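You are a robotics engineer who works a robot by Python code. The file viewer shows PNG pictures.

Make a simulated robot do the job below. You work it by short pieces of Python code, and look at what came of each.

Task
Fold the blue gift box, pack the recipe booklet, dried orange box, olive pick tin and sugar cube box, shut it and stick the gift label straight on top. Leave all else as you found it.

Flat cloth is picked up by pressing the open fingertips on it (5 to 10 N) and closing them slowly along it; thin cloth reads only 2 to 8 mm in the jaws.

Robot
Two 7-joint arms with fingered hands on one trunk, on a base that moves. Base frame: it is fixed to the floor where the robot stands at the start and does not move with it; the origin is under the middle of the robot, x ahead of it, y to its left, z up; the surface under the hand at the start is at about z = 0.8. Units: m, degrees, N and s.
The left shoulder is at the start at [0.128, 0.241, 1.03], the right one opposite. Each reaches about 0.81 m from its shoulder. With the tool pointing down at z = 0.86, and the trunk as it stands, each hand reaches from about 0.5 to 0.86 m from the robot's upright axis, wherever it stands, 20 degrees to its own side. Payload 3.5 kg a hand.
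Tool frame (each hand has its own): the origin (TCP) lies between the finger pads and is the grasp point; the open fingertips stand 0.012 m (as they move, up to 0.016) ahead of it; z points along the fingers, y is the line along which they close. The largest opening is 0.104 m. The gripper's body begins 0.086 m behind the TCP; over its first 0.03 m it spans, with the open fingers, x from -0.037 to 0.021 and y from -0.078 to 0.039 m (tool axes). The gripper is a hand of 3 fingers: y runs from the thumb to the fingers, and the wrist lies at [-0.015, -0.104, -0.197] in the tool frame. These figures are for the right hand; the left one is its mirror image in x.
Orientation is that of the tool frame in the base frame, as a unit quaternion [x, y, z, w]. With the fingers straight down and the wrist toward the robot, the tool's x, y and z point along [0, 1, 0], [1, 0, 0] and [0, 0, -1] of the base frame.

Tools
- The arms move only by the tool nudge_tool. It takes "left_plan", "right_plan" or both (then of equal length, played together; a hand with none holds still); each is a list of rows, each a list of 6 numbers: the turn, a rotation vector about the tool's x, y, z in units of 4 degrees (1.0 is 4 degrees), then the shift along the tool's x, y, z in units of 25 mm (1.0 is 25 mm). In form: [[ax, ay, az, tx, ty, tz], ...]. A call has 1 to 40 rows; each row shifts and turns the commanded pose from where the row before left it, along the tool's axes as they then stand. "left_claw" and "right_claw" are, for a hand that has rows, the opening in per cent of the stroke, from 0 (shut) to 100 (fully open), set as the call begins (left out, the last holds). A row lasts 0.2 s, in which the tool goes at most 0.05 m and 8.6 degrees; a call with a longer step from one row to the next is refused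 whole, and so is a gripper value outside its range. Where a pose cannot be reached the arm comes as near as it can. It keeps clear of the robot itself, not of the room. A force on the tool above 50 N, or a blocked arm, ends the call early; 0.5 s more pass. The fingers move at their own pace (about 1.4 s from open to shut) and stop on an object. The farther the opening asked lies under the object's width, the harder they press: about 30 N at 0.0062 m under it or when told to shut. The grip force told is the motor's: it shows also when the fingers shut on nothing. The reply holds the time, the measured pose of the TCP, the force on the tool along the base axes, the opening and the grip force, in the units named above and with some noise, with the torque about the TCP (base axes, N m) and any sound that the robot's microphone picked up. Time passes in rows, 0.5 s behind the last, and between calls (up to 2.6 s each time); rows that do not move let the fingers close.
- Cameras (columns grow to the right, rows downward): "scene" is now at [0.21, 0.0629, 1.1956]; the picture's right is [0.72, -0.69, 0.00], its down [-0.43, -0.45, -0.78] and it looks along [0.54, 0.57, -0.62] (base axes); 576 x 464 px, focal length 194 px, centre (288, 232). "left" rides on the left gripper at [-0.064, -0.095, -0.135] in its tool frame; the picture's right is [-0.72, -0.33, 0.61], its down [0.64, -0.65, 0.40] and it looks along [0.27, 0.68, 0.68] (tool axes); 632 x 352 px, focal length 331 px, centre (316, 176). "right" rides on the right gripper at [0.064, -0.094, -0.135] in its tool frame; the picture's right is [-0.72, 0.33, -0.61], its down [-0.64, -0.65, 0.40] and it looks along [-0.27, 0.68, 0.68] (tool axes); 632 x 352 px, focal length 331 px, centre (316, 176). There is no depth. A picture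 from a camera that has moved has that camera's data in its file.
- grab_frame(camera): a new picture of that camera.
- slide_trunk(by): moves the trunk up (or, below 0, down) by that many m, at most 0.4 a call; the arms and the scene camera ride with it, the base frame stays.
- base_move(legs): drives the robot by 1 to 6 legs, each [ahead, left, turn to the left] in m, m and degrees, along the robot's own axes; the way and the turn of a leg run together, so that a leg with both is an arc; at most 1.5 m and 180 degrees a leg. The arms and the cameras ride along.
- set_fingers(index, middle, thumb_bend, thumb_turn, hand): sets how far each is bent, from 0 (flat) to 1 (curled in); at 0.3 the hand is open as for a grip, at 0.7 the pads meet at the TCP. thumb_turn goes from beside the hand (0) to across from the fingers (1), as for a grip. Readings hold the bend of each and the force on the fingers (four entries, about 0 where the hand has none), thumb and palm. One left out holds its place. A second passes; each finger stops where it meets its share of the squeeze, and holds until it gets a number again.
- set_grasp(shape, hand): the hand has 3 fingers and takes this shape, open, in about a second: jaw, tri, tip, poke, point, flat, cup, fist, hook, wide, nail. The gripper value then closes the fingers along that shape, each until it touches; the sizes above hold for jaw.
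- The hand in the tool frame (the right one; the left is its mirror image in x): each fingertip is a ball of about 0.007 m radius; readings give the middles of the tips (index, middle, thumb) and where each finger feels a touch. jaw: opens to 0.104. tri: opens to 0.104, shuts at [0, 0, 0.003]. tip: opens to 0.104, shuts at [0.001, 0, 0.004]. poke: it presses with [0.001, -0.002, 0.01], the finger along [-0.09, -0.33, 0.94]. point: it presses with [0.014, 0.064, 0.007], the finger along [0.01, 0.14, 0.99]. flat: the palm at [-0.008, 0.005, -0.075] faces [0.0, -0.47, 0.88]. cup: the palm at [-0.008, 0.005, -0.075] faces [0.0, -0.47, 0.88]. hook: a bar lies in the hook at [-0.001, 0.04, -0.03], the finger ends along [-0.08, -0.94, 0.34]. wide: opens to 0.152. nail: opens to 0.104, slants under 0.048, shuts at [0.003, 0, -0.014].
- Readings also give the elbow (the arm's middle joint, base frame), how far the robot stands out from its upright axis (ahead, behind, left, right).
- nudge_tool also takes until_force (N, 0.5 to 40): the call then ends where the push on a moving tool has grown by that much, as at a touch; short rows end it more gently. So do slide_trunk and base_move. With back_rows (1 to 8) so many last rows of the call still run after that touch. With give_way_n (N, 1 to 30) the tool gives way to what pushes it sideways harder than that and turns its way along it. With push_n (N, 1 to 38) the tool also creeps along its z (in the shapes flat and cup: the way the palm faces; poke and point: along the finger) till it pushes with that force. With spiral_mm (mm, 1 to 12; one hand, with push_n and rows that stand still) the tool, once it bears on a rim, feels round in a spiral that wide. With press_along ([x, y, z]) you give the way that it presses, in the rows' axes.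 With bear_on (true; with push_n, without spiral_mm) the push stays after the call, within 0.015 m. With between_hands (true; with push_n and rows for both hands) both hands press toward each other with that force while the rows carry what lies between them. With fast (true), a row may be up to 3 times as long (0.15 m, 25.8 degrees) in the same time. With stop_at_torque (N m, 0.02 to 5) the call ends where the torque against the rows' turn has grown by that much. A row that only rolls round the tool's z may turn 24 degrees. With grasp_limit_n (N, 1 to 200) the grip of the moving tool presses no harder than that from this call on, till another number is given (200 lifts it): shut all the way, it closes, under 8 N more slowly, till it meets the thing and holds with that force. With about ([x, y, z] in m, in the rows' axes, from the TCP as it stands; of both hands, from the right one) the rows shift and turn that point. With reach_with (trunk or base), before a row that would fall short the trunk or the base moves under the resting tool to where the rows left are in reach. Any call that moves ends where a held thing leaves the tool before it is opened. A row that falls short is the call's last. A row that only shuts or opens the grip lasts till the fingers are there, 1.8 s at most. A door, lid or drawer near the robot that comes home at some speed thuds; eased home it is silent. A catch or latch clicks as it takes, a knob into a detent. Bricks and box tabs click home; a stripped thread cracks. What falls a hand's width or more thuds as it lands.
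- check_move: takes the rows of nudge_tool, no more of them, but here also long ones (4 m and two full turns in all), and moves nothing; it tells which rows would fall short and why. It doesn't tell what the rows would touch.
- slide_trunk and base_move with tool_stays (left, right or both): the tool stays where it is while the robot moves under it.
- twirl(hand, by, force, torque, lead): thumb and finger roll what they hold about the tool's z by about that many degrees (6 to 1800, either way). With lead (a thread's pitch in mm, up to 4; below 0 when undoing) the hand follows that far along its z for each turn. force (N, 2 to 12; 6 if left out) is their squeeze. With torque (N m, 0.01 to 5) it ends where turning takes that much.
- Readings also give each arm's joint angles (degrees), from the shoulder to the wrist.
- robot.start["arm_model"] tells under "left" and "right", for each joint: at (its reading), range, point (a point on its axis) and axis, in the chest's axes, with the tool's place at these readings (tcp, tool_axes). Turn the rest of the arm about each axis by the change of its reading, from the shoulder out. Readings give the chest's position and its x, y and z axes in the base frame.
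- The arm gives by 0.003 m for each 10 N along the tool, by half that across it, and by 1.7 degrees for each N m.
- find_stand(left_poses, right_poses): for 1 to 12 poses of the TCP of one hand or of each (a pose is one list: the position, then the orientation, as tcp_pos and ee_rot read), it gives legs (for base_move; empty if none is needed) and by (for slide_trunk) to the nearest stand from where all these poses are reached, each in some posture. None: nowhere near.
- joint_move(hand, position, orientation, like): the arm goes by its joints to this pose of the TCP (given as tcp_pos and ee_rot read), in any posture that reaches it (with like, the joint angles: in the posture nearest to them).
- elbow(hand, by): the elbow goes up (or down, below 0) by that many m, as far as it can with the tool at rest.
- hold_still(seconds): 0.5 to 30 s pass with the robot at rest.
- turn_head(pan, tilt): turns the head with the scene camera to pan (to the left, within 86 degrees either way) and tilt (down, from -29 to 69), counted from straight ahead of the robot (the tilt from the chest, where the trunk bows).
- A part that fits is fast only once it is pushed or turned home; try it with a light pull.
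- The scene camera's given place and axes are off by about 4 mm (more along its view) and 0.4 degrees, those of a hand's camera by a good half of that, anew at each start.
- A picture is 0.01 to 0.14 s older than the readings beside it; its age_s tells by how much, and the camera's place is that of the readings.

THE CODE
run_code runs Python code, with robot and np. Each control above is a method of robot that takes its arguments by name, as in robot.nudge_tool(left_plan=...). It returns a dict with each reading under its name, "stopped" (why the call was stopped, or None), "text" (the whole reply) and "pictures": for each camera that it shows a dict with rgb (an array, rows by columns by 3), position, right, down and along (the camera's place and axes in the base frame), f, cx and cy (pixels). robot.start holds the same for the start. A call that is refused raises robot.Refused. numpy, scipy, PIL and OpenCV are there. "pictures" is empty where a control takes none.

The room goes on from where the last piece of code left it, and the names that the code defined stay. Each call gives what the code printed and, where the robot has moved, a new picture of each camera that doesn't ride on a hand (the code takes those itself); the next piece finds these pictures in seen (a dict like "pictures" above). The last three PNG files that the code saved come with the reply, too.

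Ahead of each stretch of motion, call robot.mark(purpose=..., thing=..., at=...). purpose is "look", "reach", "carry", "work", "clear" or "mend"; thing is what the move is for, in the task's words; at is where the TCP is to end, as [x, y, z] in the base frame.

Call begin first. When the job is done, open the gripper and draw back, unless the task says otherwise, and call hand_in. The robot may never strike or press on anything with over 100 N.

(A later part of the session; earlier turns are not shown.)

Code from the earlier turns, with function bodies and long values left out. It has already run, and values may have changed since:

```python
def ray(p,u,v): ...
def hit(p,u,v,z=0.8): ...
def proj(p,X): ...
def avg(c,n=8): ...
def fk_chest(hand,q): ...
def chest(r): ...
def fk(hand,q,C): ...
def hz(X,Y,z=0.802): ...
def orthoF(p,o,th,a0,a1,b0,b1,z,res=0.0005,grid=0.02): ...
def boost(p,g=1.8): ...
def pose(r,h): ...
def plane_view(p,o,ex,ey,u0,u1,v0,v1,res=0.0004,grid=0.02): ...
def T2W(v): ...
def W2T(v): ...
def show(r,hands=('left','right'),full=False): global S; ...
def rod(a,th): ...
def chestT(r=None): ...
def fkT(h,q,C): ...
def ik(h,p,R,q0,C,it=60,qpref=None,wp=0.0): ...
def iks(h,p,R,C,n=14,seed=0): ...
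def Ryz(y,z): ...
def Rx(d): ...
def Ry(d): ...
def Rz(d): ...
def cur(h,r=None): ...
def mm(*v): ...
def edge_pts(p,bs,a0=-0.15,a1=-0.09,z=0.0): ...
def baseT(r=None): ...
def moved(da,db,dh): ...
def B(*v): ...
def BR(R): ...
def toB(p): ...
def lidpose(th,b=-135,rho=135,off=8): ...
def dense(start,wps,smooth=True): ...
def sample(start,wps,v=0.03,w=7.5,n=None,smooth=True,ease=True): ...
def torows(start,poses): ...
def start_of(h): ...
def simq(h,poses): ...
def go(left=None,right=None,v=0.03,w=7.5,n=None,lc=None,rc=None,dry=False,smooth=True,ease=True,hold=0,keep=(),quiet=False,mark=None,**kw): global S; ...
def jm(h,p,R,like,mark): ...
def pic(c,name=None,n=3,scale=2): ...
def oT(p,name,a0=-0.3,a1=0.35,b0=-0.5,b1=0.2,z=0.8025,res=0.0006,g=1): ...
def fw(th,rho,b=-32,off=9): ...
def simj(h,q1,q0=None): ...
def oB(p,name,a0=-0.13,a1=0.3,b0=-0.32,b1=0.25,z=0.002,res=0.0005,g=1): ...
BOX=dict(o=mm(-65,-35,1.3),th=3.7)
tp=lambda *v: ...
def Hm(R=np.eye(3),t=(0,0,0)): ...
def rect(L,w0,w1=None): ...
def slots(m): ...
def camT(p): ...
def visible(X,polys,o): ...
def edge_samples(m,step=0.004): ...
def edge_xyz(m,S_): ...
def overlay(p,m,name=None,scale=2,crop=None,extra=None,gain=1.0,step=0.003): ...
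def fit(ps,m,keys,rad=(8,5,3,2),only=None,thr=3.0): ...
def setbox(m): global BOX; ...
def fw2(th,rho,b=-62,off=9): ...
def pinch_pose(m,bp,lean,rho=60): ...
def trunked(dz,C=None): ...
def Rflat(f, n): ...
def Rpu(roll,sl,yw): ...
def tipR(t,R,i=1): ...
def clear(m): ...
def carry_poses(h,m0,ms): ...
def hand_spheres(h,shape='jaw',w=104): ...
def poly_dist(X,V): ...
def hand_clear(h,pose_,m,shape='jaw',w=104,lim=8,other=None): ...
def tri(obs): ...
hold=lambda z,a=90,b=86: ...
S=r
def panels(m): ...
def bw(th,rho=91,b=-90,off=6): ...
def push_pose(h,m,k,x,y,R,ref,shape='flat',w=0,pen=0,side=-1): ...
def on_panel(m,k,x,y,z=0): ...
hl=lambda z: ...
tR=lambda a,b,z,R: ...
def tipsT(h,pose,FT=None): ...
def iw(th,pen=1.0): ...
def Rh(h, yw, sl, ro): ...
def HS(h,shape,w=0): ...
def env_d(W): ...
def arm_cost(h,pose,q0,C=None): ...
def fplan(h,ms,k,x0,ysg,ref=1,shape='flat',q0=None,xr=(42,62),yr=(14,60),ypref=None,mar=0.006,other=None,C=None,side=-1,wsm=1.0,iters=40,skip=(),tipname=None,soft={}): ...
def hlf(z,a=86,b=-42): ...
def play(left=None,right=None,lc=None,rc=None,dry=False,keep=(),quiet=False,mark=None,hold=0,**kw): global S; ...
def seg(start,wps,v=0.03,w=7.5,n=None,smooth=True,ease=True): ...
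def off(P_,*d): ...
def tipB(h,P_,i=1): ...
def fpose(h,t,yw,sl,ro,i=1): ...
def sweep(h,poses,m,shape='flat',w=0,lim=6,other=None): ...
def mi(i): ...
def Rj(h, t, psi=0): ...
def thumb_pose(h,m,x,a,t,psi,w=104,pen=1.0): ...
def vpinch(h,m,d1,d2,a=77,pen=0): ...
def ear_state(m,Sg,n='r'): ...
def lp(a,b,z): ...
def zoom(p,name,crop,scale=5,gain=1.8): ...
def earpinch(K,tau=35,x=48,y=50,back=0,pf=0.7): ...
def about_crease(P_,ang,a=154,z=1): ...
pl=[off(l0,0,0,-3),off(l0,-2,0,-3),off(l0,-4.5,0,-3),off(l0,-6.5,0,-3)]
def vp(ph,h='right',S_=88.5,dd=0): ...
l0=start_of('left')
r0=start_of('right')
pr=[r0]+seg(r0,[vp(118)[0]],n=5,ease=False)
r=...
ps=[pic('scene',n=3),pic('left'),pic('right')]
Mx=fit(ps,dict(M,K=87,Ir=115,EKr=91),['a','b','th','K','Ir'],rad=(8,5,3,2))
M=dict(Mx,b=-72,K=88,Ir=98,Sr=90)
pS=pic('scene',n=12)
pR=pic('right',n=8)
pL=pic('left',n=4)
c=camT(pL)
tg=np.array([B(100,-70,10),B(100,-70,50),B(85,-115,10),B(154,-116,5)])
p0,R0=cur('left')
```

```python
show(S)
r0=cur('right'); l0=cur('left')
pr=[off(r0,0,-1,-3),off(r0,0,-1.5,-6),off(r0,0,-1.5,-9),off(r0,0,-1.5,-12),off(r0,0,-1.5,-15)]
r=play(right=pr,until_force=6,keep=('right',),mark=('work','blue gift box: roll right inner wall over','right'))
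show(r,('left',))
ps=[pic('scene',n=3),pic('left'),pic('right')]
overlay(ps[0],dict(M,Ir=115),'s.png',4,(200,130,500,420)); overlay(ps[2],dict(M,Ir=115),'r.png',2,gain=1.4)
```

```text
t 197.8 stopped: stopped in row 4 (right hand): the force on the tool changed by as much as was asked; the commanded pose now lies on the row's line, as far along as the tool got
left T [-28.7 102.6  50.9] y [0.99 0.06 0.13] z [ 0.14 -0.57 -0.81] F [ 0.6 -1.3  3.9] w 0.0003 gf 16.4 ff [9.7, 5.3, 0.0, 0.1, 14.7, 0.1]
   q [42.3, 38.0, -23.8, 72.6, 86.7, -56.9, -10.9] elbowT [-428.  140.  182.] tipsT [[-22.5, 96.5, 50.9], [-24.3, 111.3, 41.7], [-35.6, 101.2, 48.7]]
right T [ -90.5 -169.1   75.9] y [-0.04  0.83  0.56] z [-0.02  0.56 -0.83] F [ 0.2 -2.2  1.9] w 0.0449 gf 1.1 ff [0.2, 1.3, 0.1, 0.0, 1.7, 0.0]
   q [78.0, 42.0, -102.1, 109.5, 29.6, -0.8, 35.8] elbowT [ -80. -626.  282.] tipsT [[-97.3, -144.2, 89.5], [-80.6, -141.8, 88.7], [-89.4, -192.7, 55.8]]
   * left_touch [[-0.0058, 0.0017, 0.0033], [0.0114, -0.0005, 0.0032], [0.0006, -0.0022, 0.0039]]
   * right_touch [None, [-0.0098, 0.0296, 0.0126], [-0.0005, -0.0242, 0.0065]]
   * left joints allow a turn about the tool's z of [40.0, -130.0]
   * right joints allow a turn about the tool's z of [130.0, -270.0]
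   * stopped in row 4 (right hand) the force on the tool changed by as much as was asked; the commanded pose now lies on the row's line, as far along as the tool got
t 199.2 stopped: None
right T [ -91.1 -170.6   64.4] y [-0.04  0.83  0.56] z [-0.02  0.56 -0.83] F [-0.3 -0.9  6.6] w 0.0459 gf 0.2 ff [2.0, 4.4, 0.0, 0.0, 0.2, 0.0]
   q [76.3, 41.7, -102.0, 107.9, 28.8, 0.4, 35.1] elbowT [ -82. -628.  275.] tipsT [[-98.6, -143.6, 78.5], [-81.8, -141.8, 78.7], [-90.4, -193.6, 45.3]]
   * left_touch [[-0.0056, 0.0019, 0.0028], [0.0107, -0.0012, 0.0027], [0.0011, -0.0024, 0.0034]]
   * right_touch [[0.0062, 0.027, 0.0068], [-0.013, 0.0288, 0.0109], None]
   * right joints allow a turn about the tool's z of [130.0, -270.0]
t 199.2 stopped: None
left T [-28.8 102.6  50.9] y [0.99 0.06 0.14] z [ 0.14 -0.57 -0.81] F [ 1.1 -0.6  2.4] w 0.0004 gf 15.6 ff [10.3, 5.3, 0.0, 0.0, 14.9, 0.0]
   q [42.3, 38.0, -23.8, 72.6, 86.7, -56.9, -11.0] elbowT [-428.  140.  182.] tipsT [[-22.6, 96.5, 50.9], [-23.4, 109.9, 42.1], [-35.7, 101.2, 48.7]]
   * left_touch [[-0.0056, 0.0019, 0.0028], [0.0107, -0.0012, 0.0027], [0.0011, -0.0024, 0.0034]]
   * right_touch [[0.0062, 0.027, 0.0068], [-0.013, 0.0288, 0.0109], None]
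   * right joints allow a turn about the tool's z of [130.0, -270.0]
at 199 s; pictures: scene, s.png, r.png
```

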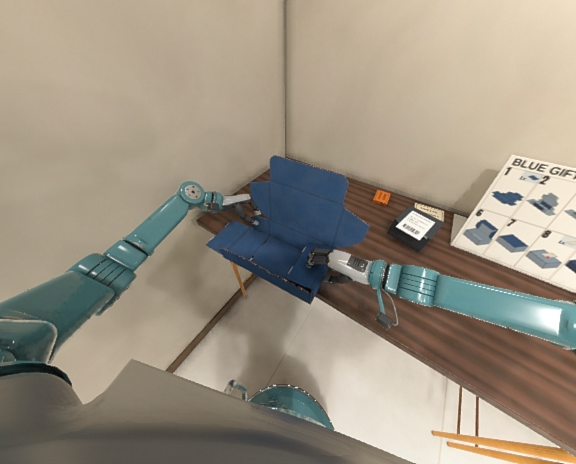

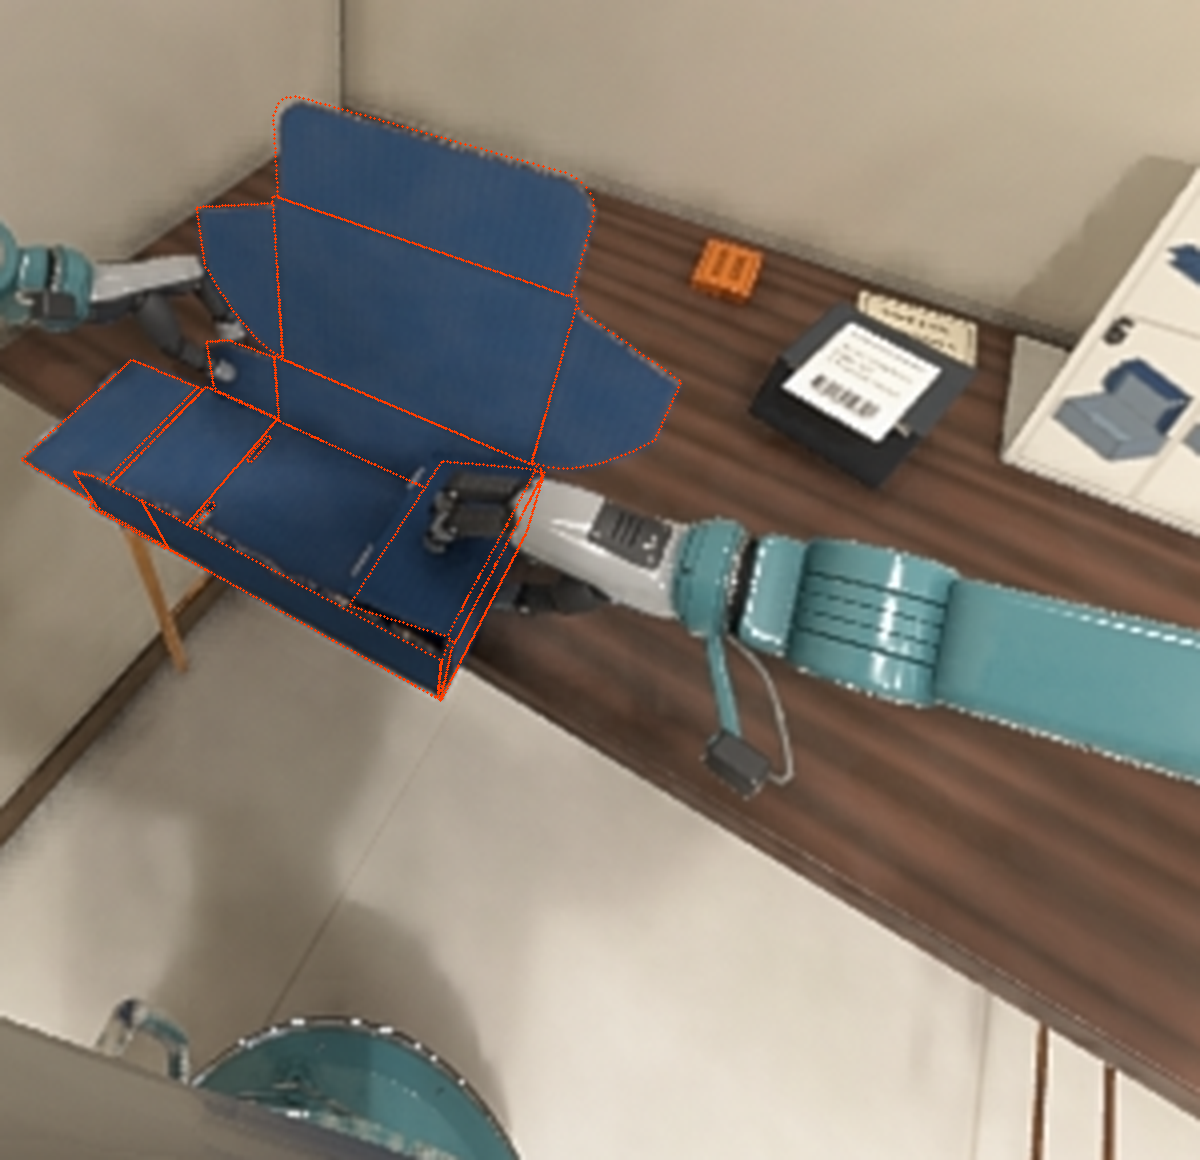

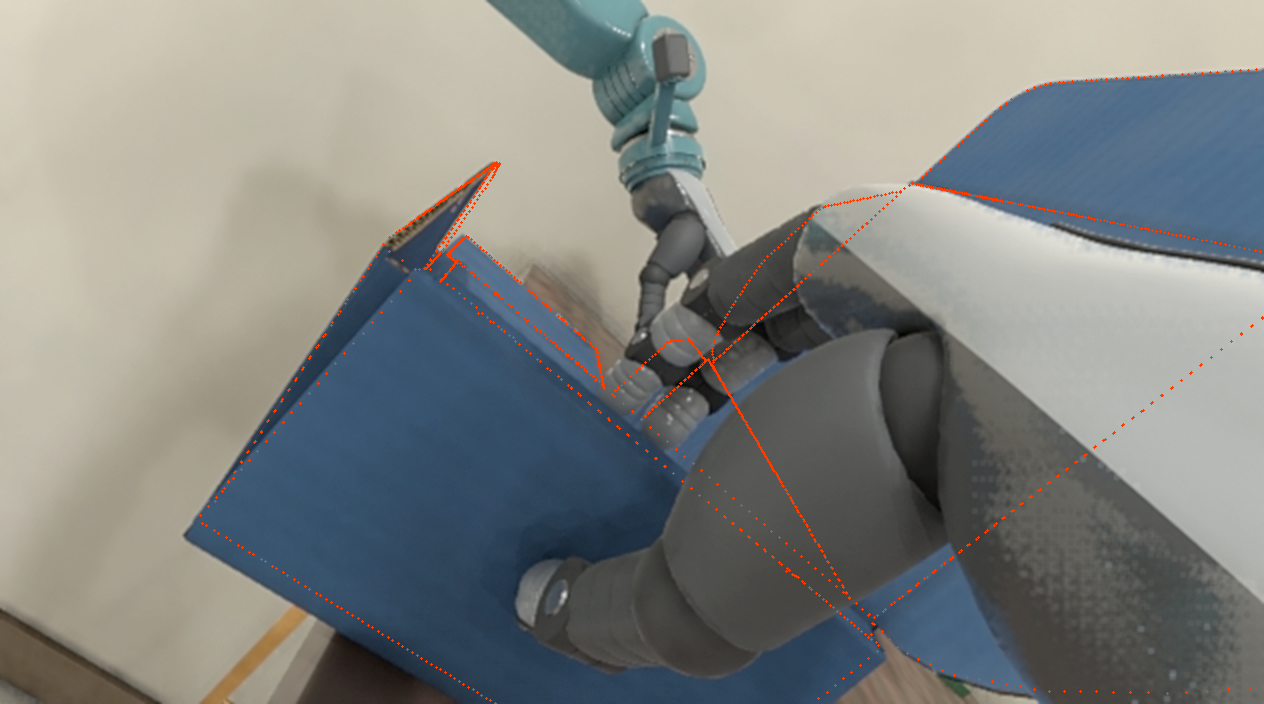

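```python
P2,w2,t2=vp(132,dd=-6); print(np.round(toB(P2[0])),w2,t2, np.round(toB(start_of('right')[0])))
pr=seg(start_of('right'),[P2],n=4,ease=False)
r=play(right=pr,rc=39,until_force=9,keep=('right',),mark=('work','blue gift box: roll right inner wall over','right'))
show(r,('left',))
ps=[pic('scene',n=3),pic('left'),pic('right')]
overlay(ps[0],dict(M,Ir=130),'s.png',4,(200,130,500,420)); overlay(ps[2],dict(M,Ir=130),'r.png',2,gain=1.4)
```

```text
[  77. -104.   53.] 41.820182538610325 67.89733622057835 [  70. -104.   60.]
t 200.5 stopped: None
right T [ -85.6 -169.    55.8] y [-0.07  0.93  0.37] z [-0.04  0.37 -0.93] F [-2.3 -2.7  3.7] w 0.0388 gf 3.1 ff [1.9, 1.3, 0.1, 0.0, 4.1, 0.0]
   q [95.5, 33.1, -120.0, 106.0, 37.3, -2.4, 41.5] elbowT [ -56. -578.  341.] tipsT [[-93.4, -146.2, 61.9], [-76.6, -143.2, 62.3], [-84.9, -191.1, 43.8]]
   * left_touch [[-0.0061, 0.0021, 0.0029], [0.0095, -0.0017, 0.0033], [0.0014, -0.0015, 0.003]]
   * right_touch [[0.0062, 0.0193, 0.0066], [-0.0105, 0.0211, 0.006], [0.0002, -0.0202, 0.0048]]
   * right joints allow a turn about the tool's z of [120.0, -290.0]
t 200.5 stopped: None
left T [-27.7 103.7  49.6] y [0.99 0.06 0.13] z [ 0.14 -0.57 -0.81] F [0.3 2.1 4.1] w 0.0003 gf 16.1 ff [10.5, 5.5, 0.1, 0.0, 15.3, 0.0]
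   q [42.3, 38.0, -23.8, 72.5, 86.6, -56.9, -10.9] elbowT [-428.  140.  182.] tipsT [[-21.4, 97.5, 51.3], [-22.3, 111.1, 40.8], [-34.6, 102.3, 47.4]]
   * left_touch [[-0.0061, 0.0021, 0.0029], [0.0095, -0.0017, 0.0033], [0.0014, -0.0015, 0.003]]
   * right_touch [[0.0062, 0.0193, 0.0066], [-0.0105, 0.0211, 0.006], [0.0002, -0.0202, 0.0048]]
   * right joints allow a turn about the tool's z of [120.0, -290.0]
at 201 s; pictures: scene, s.png, r.png
```

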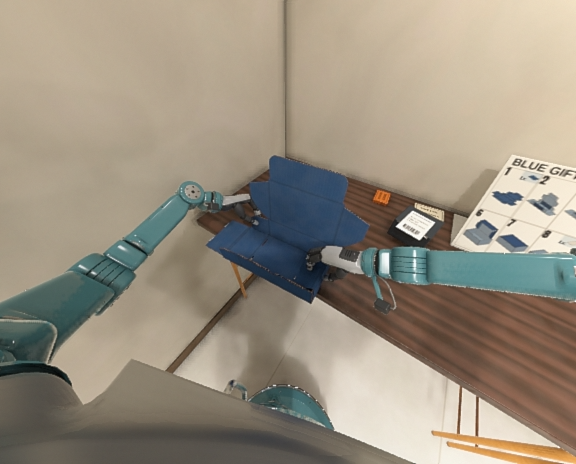

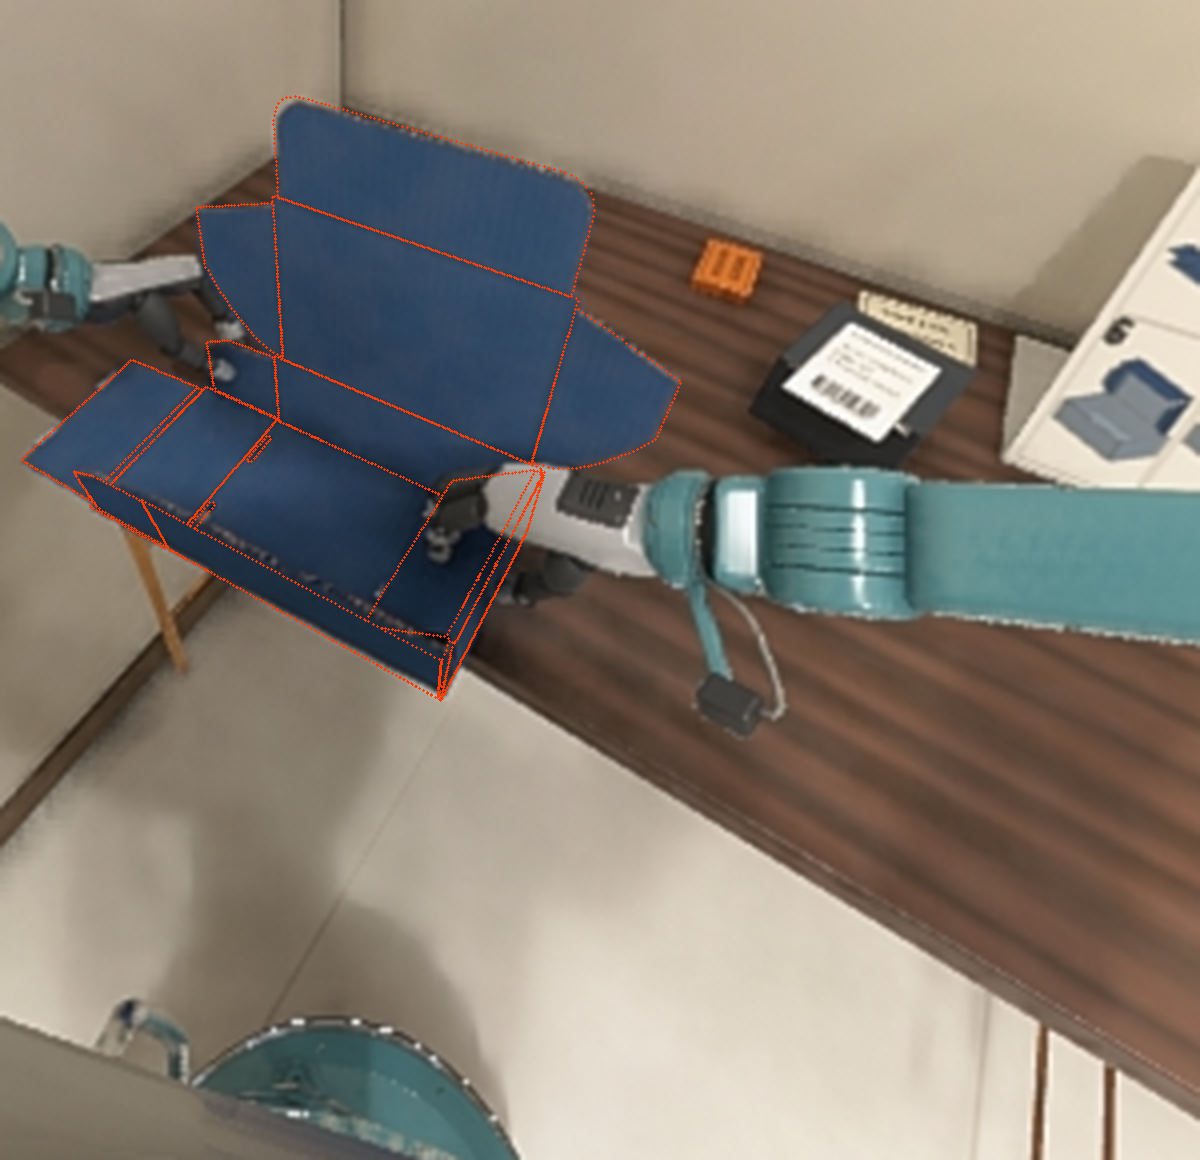

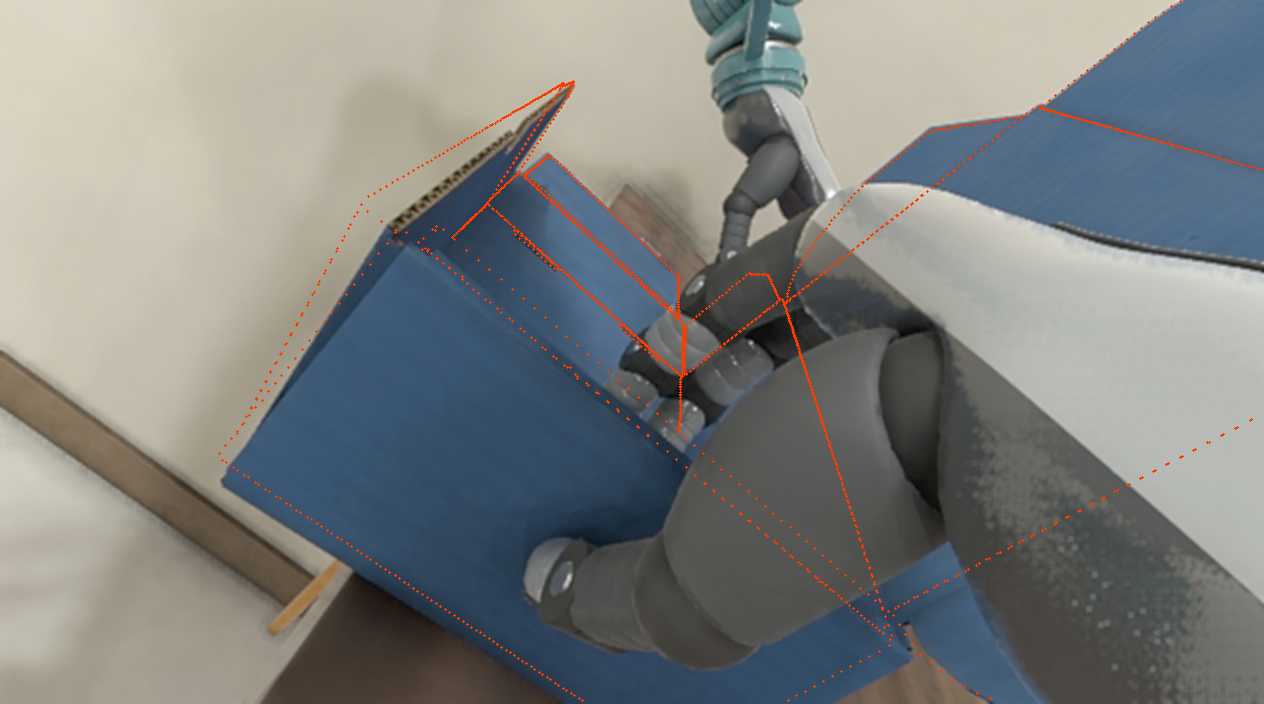

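```python
M.update(b=-70.5,F=88,K=89,EKr=90,EFr=90); setbox(M)
r0=start_of('right')
pr=[vp(150,dd=-3)[0],vp(166,dd=-1)[0],vp(180)[0]]
pr=seg(r0,pr,n=3,ease=False)
r=play(right=pr,rc=0,grasp_limit_n=14,hold=2,keep=('right',),mark=('work','blue gift box: press right inner wall home','right'))
show(r,('left',))
ps=[pic('scene',n=3),pic('left'),pic('right')]
M.update(Ir=180)
overlay(ps[0],M,'s.png',4,(200,130,500,420)); overlay(ps[2],M,'r.png',2,gain=1.4)
print(r['text'][-600:])
```

```text
t 202.1 stopped: None
right T [ -82.7 -177.9   32.9] y [-0.08  0.99  0.06] z [-0.01  0.06 -1.  ] F [-0.2  5.9  4.1] w 0.0285 gf 13.7 ff [6.6, 4.8, 0.1, 0.0, 5.3, 0.0]
   q [113.2, 14.7, -139.8, 102.7, 50.9, -3.2, 48.9] elbowT [ -57. -489.  426.] tipsT [[-90.2, -157.7, 31.7], [-73.2, -154.5, 30.4], [-82.0, -193.7, 31.1]]
   * left_mean force [0.55, -2.24, 3.92]
   * left_touch [[-0.0068, 0.0021, 0.0027], [0.0109, -0.0006, 0.0025], [-0.0002, -0.0014, 0.0033]]
   * right_mean force [-0.21, 4.3, 3.9]
   * right_touch [[0.0053, 0.016, 0.0054], [-0.0104, 0.0175, 0.0049], [0.0002, -0.0098, 0.002]]
   * right joints allow a turn about the tool's z of [170.0, -10.0]
t 202.1 stopped: None
left T [-31.  102.4  50.4] y [0.99 0.06 0.13] z [ 0.14 -0.57 -0.81] F [-0.6 -1.9  3.6] w 0.0003 gf 16.1 ff [9.3, 6.0, 0.0, 0.0, 15.6, 0.0]
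   q [42.3, 37.9, -23.9, 72.7, 86.6, -56.9, -10.9] elbowT [-428.  140.  182.] tipsT [[-24.8, 96.2, 52.1], [-25.7, 110.1, 41.9], [-37.9, 101.0, 48.2]]
   * left_mean force [0.55, -2.24, 3.92]
   * left_touch [[-0.0068, 0.0021, 0.0027], [0.0109, -0.0006, 0.0025], [-0.0002, -0.0014, 0.0033]]
   * right_mean force [-0.21, 4.3, 3.9]
   * right_touch [[0.0053, 0.016, 0.0054], [-0.0104, 0.0175, 0.0049], [0.0002, -0.0098, 0.002]]
   * right joints allow a turn about the tool's z of [170.0, -10.0]
, 0.0224, 0.0039], [0.0006, -0.0158, 0.0008]]
right_touch: [[0.0053, 0.016, 0.0054], [-0.0104, 0.0175, 0.0049], [0.0002, -0.0098, 0.002]]
right_joint angles: [113.2, 14.7, -139.8, 102.7, 50.9, -3.2, 48.9]
right_elbow: [0.2802, 0.0224, 1.2259]
right joints allow a turn about the tool's z of: [170.0, -10.0]
trunk travel left (down, up): [-0.27, 0.484]
robot x, y, heading: [-0.1769, 0.1533, 23.6]
stands out: [0.646, 0.24, 0.49, 0.367]
chest position: [-0.1261, 0.1732, 1.1763]
chest axes: [[0.9066, 0.3936, -0.1524], [-0.3983, 0.9173, -0.0001], [0.1397, 0.0608, 0.9883]]
head pan, tilt: [15.0, 47.9]
at 202 s; pictures: scene, s.png, r.png
```

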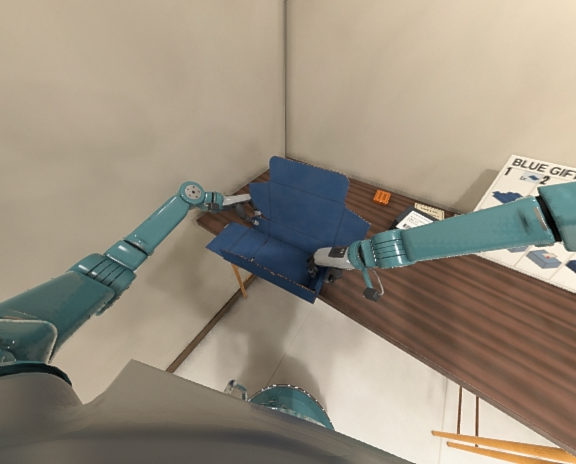

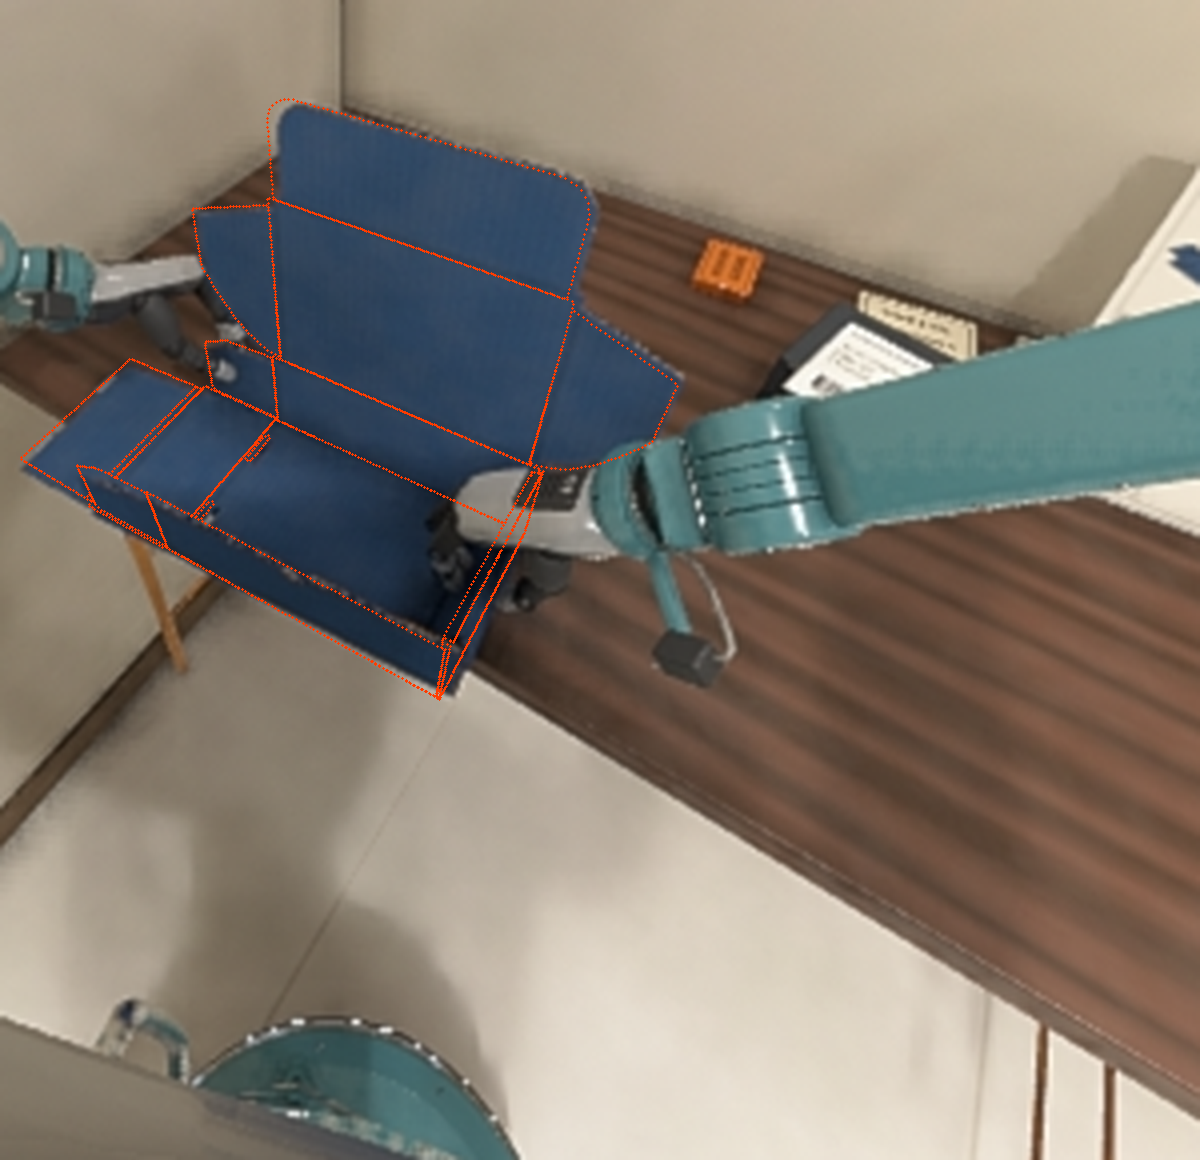

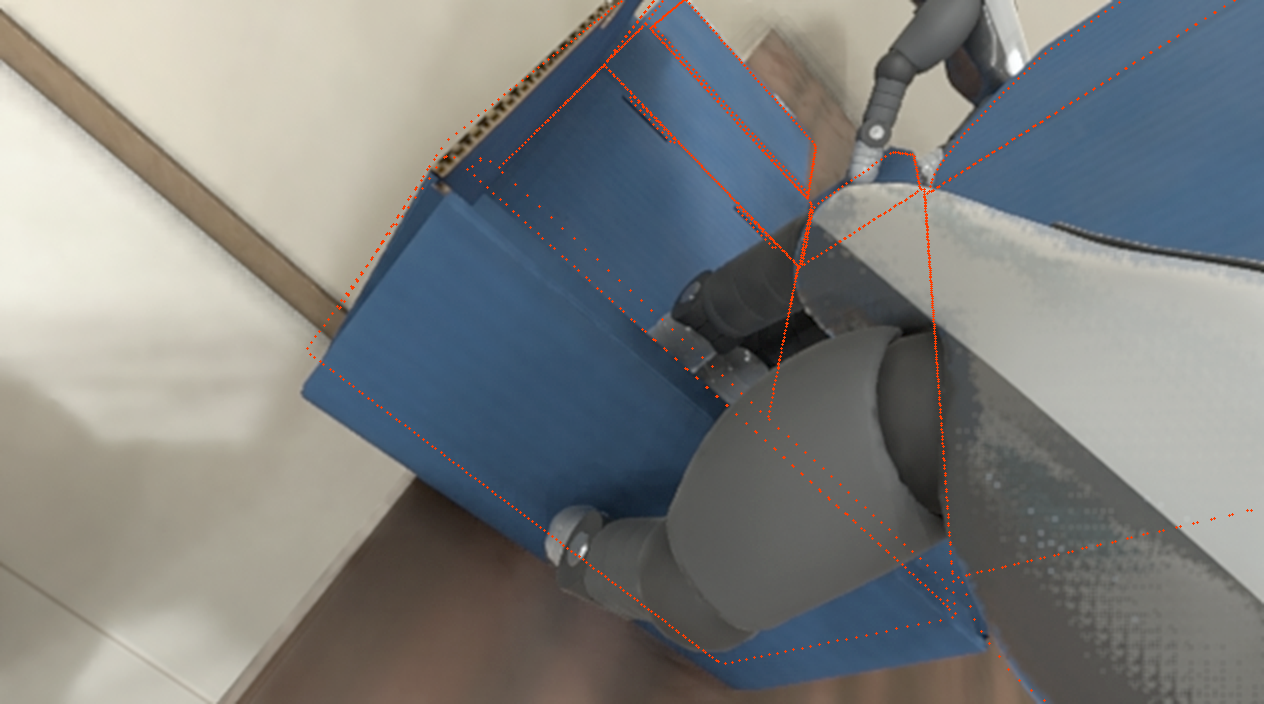

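```python
r0=start_of('right')
r=play(right=[off(r0,0,0,1.5),off(r0,0,-1,2.5),off(r0,0,-2,2.5)],rc=0,grasp_limit_n=32,hold=3,keep=('right',),mark=('work','blue gift box: press right inner wall home','right'))
show(r,('left',))
ps=[pic('scene',n=3),pic('left'),pic('right')]
overlay(ps[0],M,'s.png',4,(200,130,500,420)); overlay(ps[2],M,'r.png',2,gain=1.4)
```

```text
t 203.8 stopped: None
right T [ -81.3 -183.1   34.7] y [-0.08  0.99  0.06] z [-0.01  0.06 -1.  ] F [0.6 6.1 0.7] w 0.0231 gf 27.5 ff [13.7, 9.3, 0.0, 0.0, 17.9, 0.0]
   q [113.6, 14.9, -140.1, 103.0, 50.9, -3.0, 48.9] elbowT [ -57. -489.  428.] tipsT [[-88.1, -164.2, 31.4], [-72.2, -162.1, 32.4], [-79.3, -197.2, 31.8]]
   * left_mean force [0.39, -3.81, 4.23]
   * left_touch [[-0.0073, 0.002, 0.0031], [0.011, -0.0016, 0.0023], [-0.0001, -0.0018, 0.0034]]
   * right_mean force [0.83, 5.53, 0.67]
   * right_touch [[0.0061, 0.0152, 0.0047], [-0.0113, 0.0153, 0.0049], [-0.0004, -0.0086, 0.0018]]
   * right joints allow a turn about the tool's z of [170.0, -10.0]
t 203.8 stopped: None
left T [-28.  101.8  49.9] y [0.99 0.06 0.13] z [ 0.14 -0.57 -0.81] F [-0.4 -4.1  3.7] w 0.0003 gf 16.6 ff [9.3, 5.8, 0.0, 0.0, 15.5, 0.0]
   q [42.2, 37.9, -23.9, 72.7, 86.7, -56.9, -10.9] elbowT [-428.  140.  182.] tipsT [[-21.8, 95.6, 51.6], [-22.7, 109.4, 41.4], [-34.9, 100.4, 47.7]]
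   * left_mean force [0.39, -3.81, 4.23]
   * left_touch [[-0.0073, 0.002, 0.0031], [0.011, -0.0016, 0.0023], [-0.0001, -0.0018, 0.0034]]
   * right_mean force [0.83, 5.53, 0.67]
   * right_touch [[0.0061, 0.0152, 0.0047], [-0.0113, 0.0153, 0.0049], [-0.0004, -0.0086, 0.0018]]
   * right joints allow a turn about the tool's z of [170.0, -10.0]
at 204 s; pictures: scene, s.png, r.png
```

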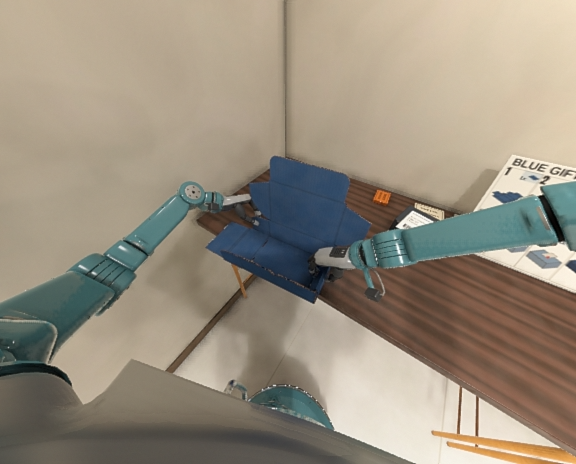

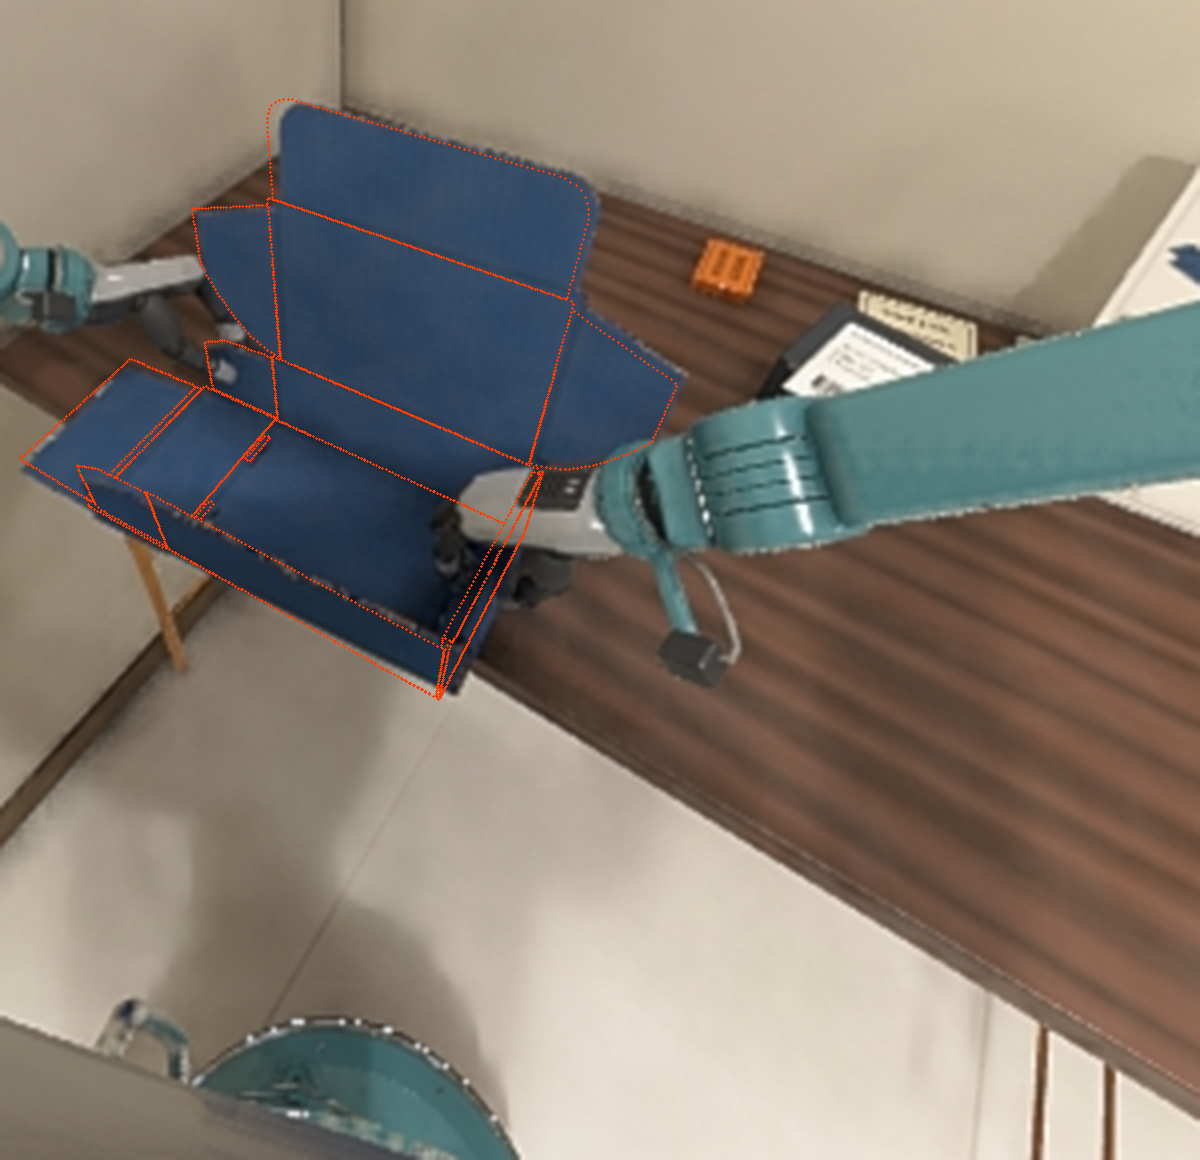

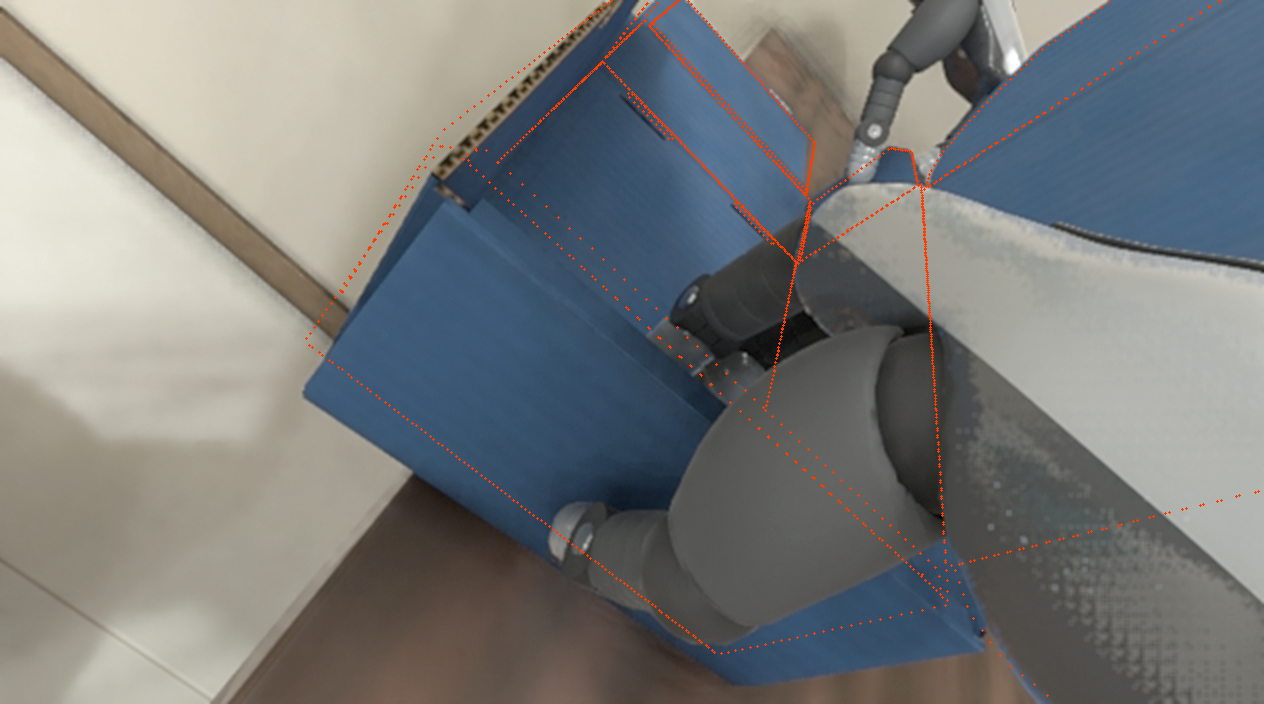

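```python
pR=pic('right',n=10); zoom(pR,'r.png',(190,60,330,170),9,1.8)
pS=pic('scene',n=12); zoom(pS,'s.png',(285,235,350,310),12,2.4)
Mx=fit([pS,ps[1],pR],dict(M,a=-164,b=-76,th=6,Ir=165),['a','b','th','K','F','Sr'],rad=(8,5,3,2))
overlay(pR,Mx,'l.png',2,gain=1.4)
```

```text
{'a': -165.6, 'b': -77.6, 'th': 6.8, 'K': 89.0, 'F': 87.8, 'Sr': 92.0} n 1608 med 0.31
at 204 s; pictures: r.png, s.png, l.png
```

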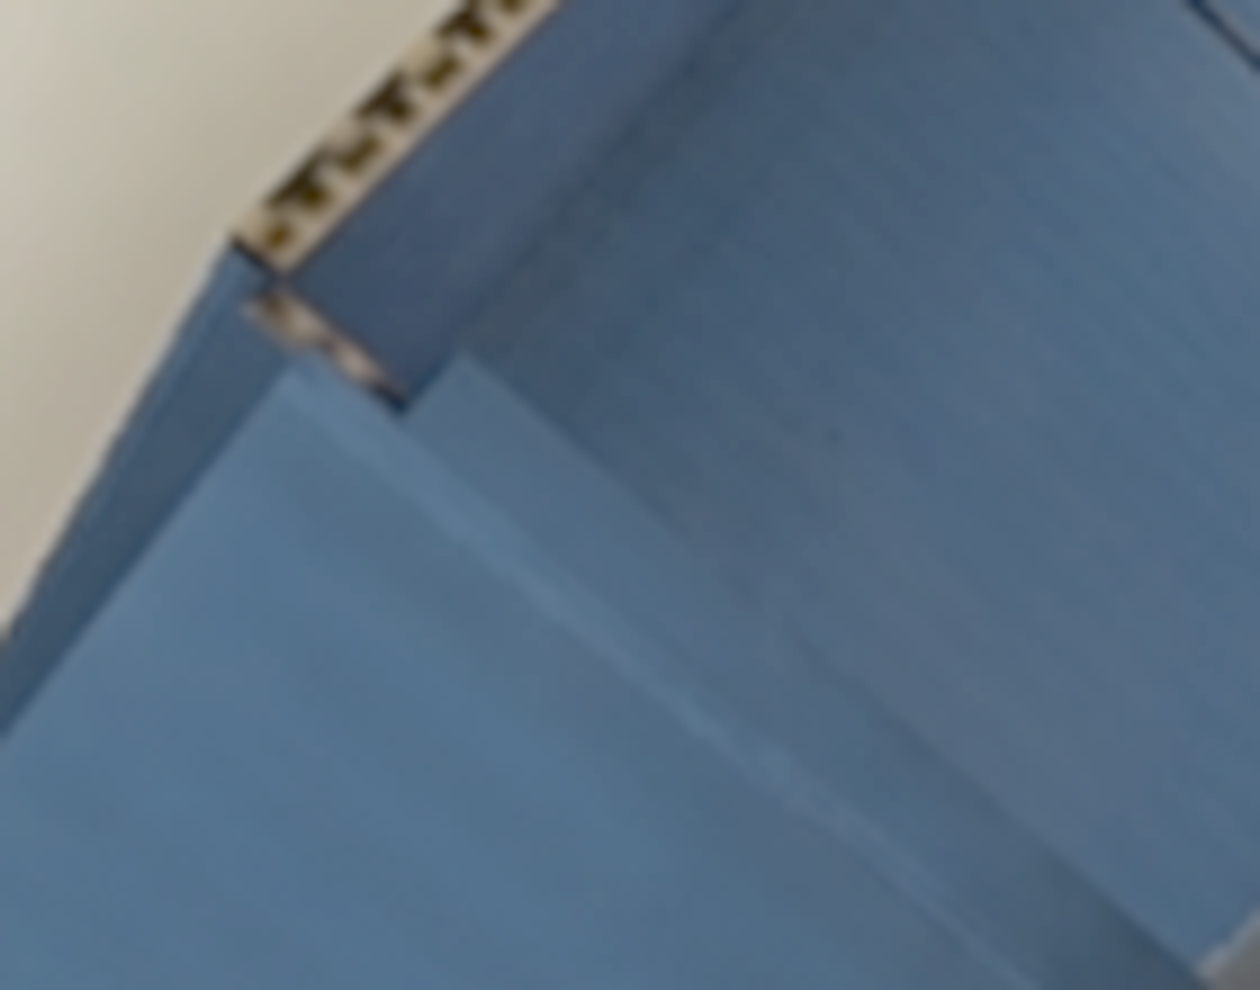

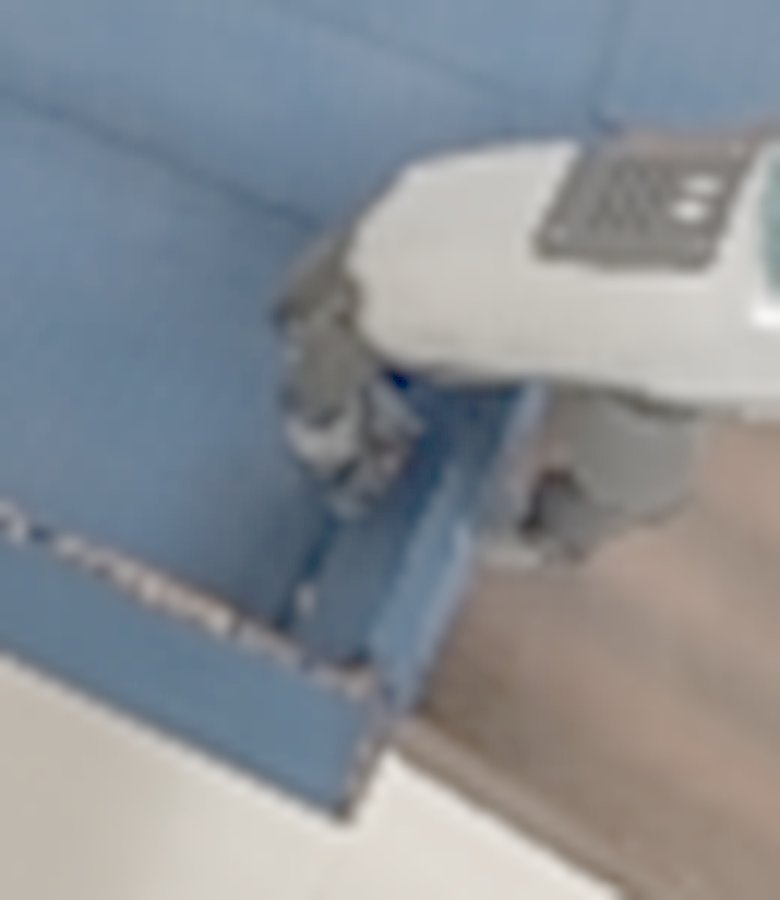

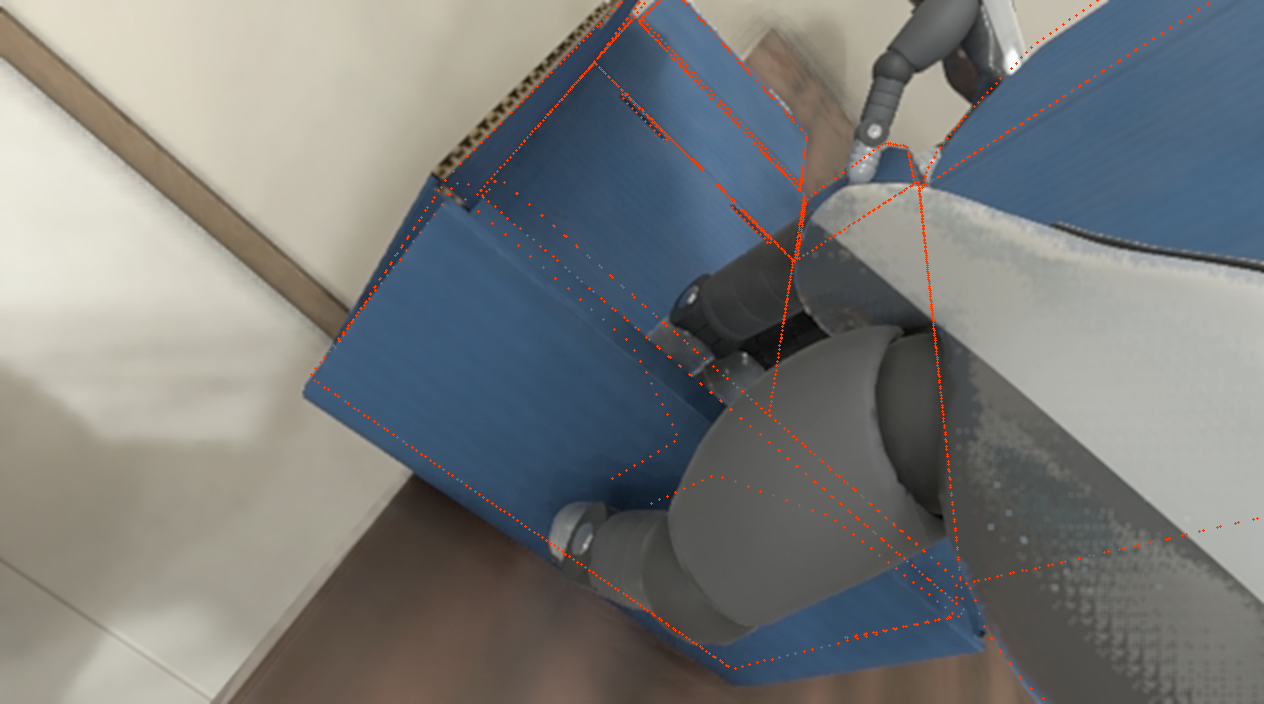

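```python
M=dict(Mx,Sr=90); setbox(M)
r0=start_of('right')
def rot_about(P_,o,Rb):
    Rr=Rz(BOX['th'])@Rb@Rz(-BOX['th']); return o+Rr@(P_[0]-o),Rr@P_[1]
o=r0[0]+r0[1]@mm(0,-9,2)
pr=[off(rot_about(r0,o,Rx(a)),0,d,0) for a,d in ((4,1),(8,2),(12,3),(16,3))]
print([np.round(Rz(-M['th'])@p[1][:,1],2) for p in pr])
r=play(right=pr,hold=2,keep=('right',),mark=('work','blue gift box: press right inner wall home','right'))
show(r,('left',))
ps=[pic('scene',n=3),pic('left'),pic('right')]
zoom(ps[0],'s.png',(285,235,350,310),12,2.4); overlay(ps[2],M,'r.png',2,gain=1.4)
```

```text
[array([0.04, 0.99, 0.14]), array([0.04, 0.98, 0.21]), array([0.04, 0.96, 0.28]), array([0.04, 0.94, 0.34])]
t 205.4 stopped: None
right T [ -82.3 -182.7   34.4] y [-0.07  0.94  0.32] z [-0.04  0.32 -0.95] F [-1.4 -4.5 -1. ] w 0.015 gf 30.1 ff [14.1, 6.6, 0.1, 0.0, 24.7, 0.0]
   q [95.9, 32.5, -123.3, 104.6, 38.6, -1.7, 40.6] elbowT [ -55. -578.  340.] tipsT [[-88.4, -171.3, 36.1], [-72.2, -170.0, 35.6], [-83.1, -189.2, 31.7]]
   * left_mean force [0.63, 3.38, 2.72]
   * left_touch [[-0.0074, 0.0023, 0.0024], [0.0096, -0.0005, 0.0031], [0.0007, -0.0023, 0.0026]]
   * right_mean force [-0.7, -3.93, -1.05]
   * right_touch [[0.0053, 0.0079, 0.0012], [-0.011, 0.0079, 0.0017], [0.0007, -0.002, 0.0007]]
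   * right joints allow a turn about the tool's z of [170.0, -290.0]
t 205.4 stopped: None
left T [-28.1 105.4  49.7] y [0.99 0.06 0.13] z [ 0.15 -0.57 -0.81] F [0.7 3.7 2.8] w 0.0003 gf 16.2 ff [11.0, 5.5, 0.0, 0.0, 15.7, 0.1]
   q [42.3, 38.1, -23.7, 72.4, 86.6, -56.9, -11.1] elbowT [-426.  138.  182.] tipsT [[-21.8, 99.2, 51.3], [-22.9, 113.1, 41.2], [-34.9, 104.0, 47.5]]
   * left_mean force [0.63, 3.38, 2.72]
   * left_touch [[-0.0074, 0.0023, 0.0024], [0.0096, -0.0005, 0.0031], [0.0007, -0.0023, 0.0026]]
   * right_mean force [-0.7, -3.93, -1.05]
   * right_touch [[0.0053, 0.0079, 0.0012], [-0.011, 0.0079, 0.0017], [0.0007, -0.002, 0.0007]]
   * right joints allow a turn about the tool's z of [170.0, -290.0]
at 205 s; pictures: scene, s.png, r.png
```

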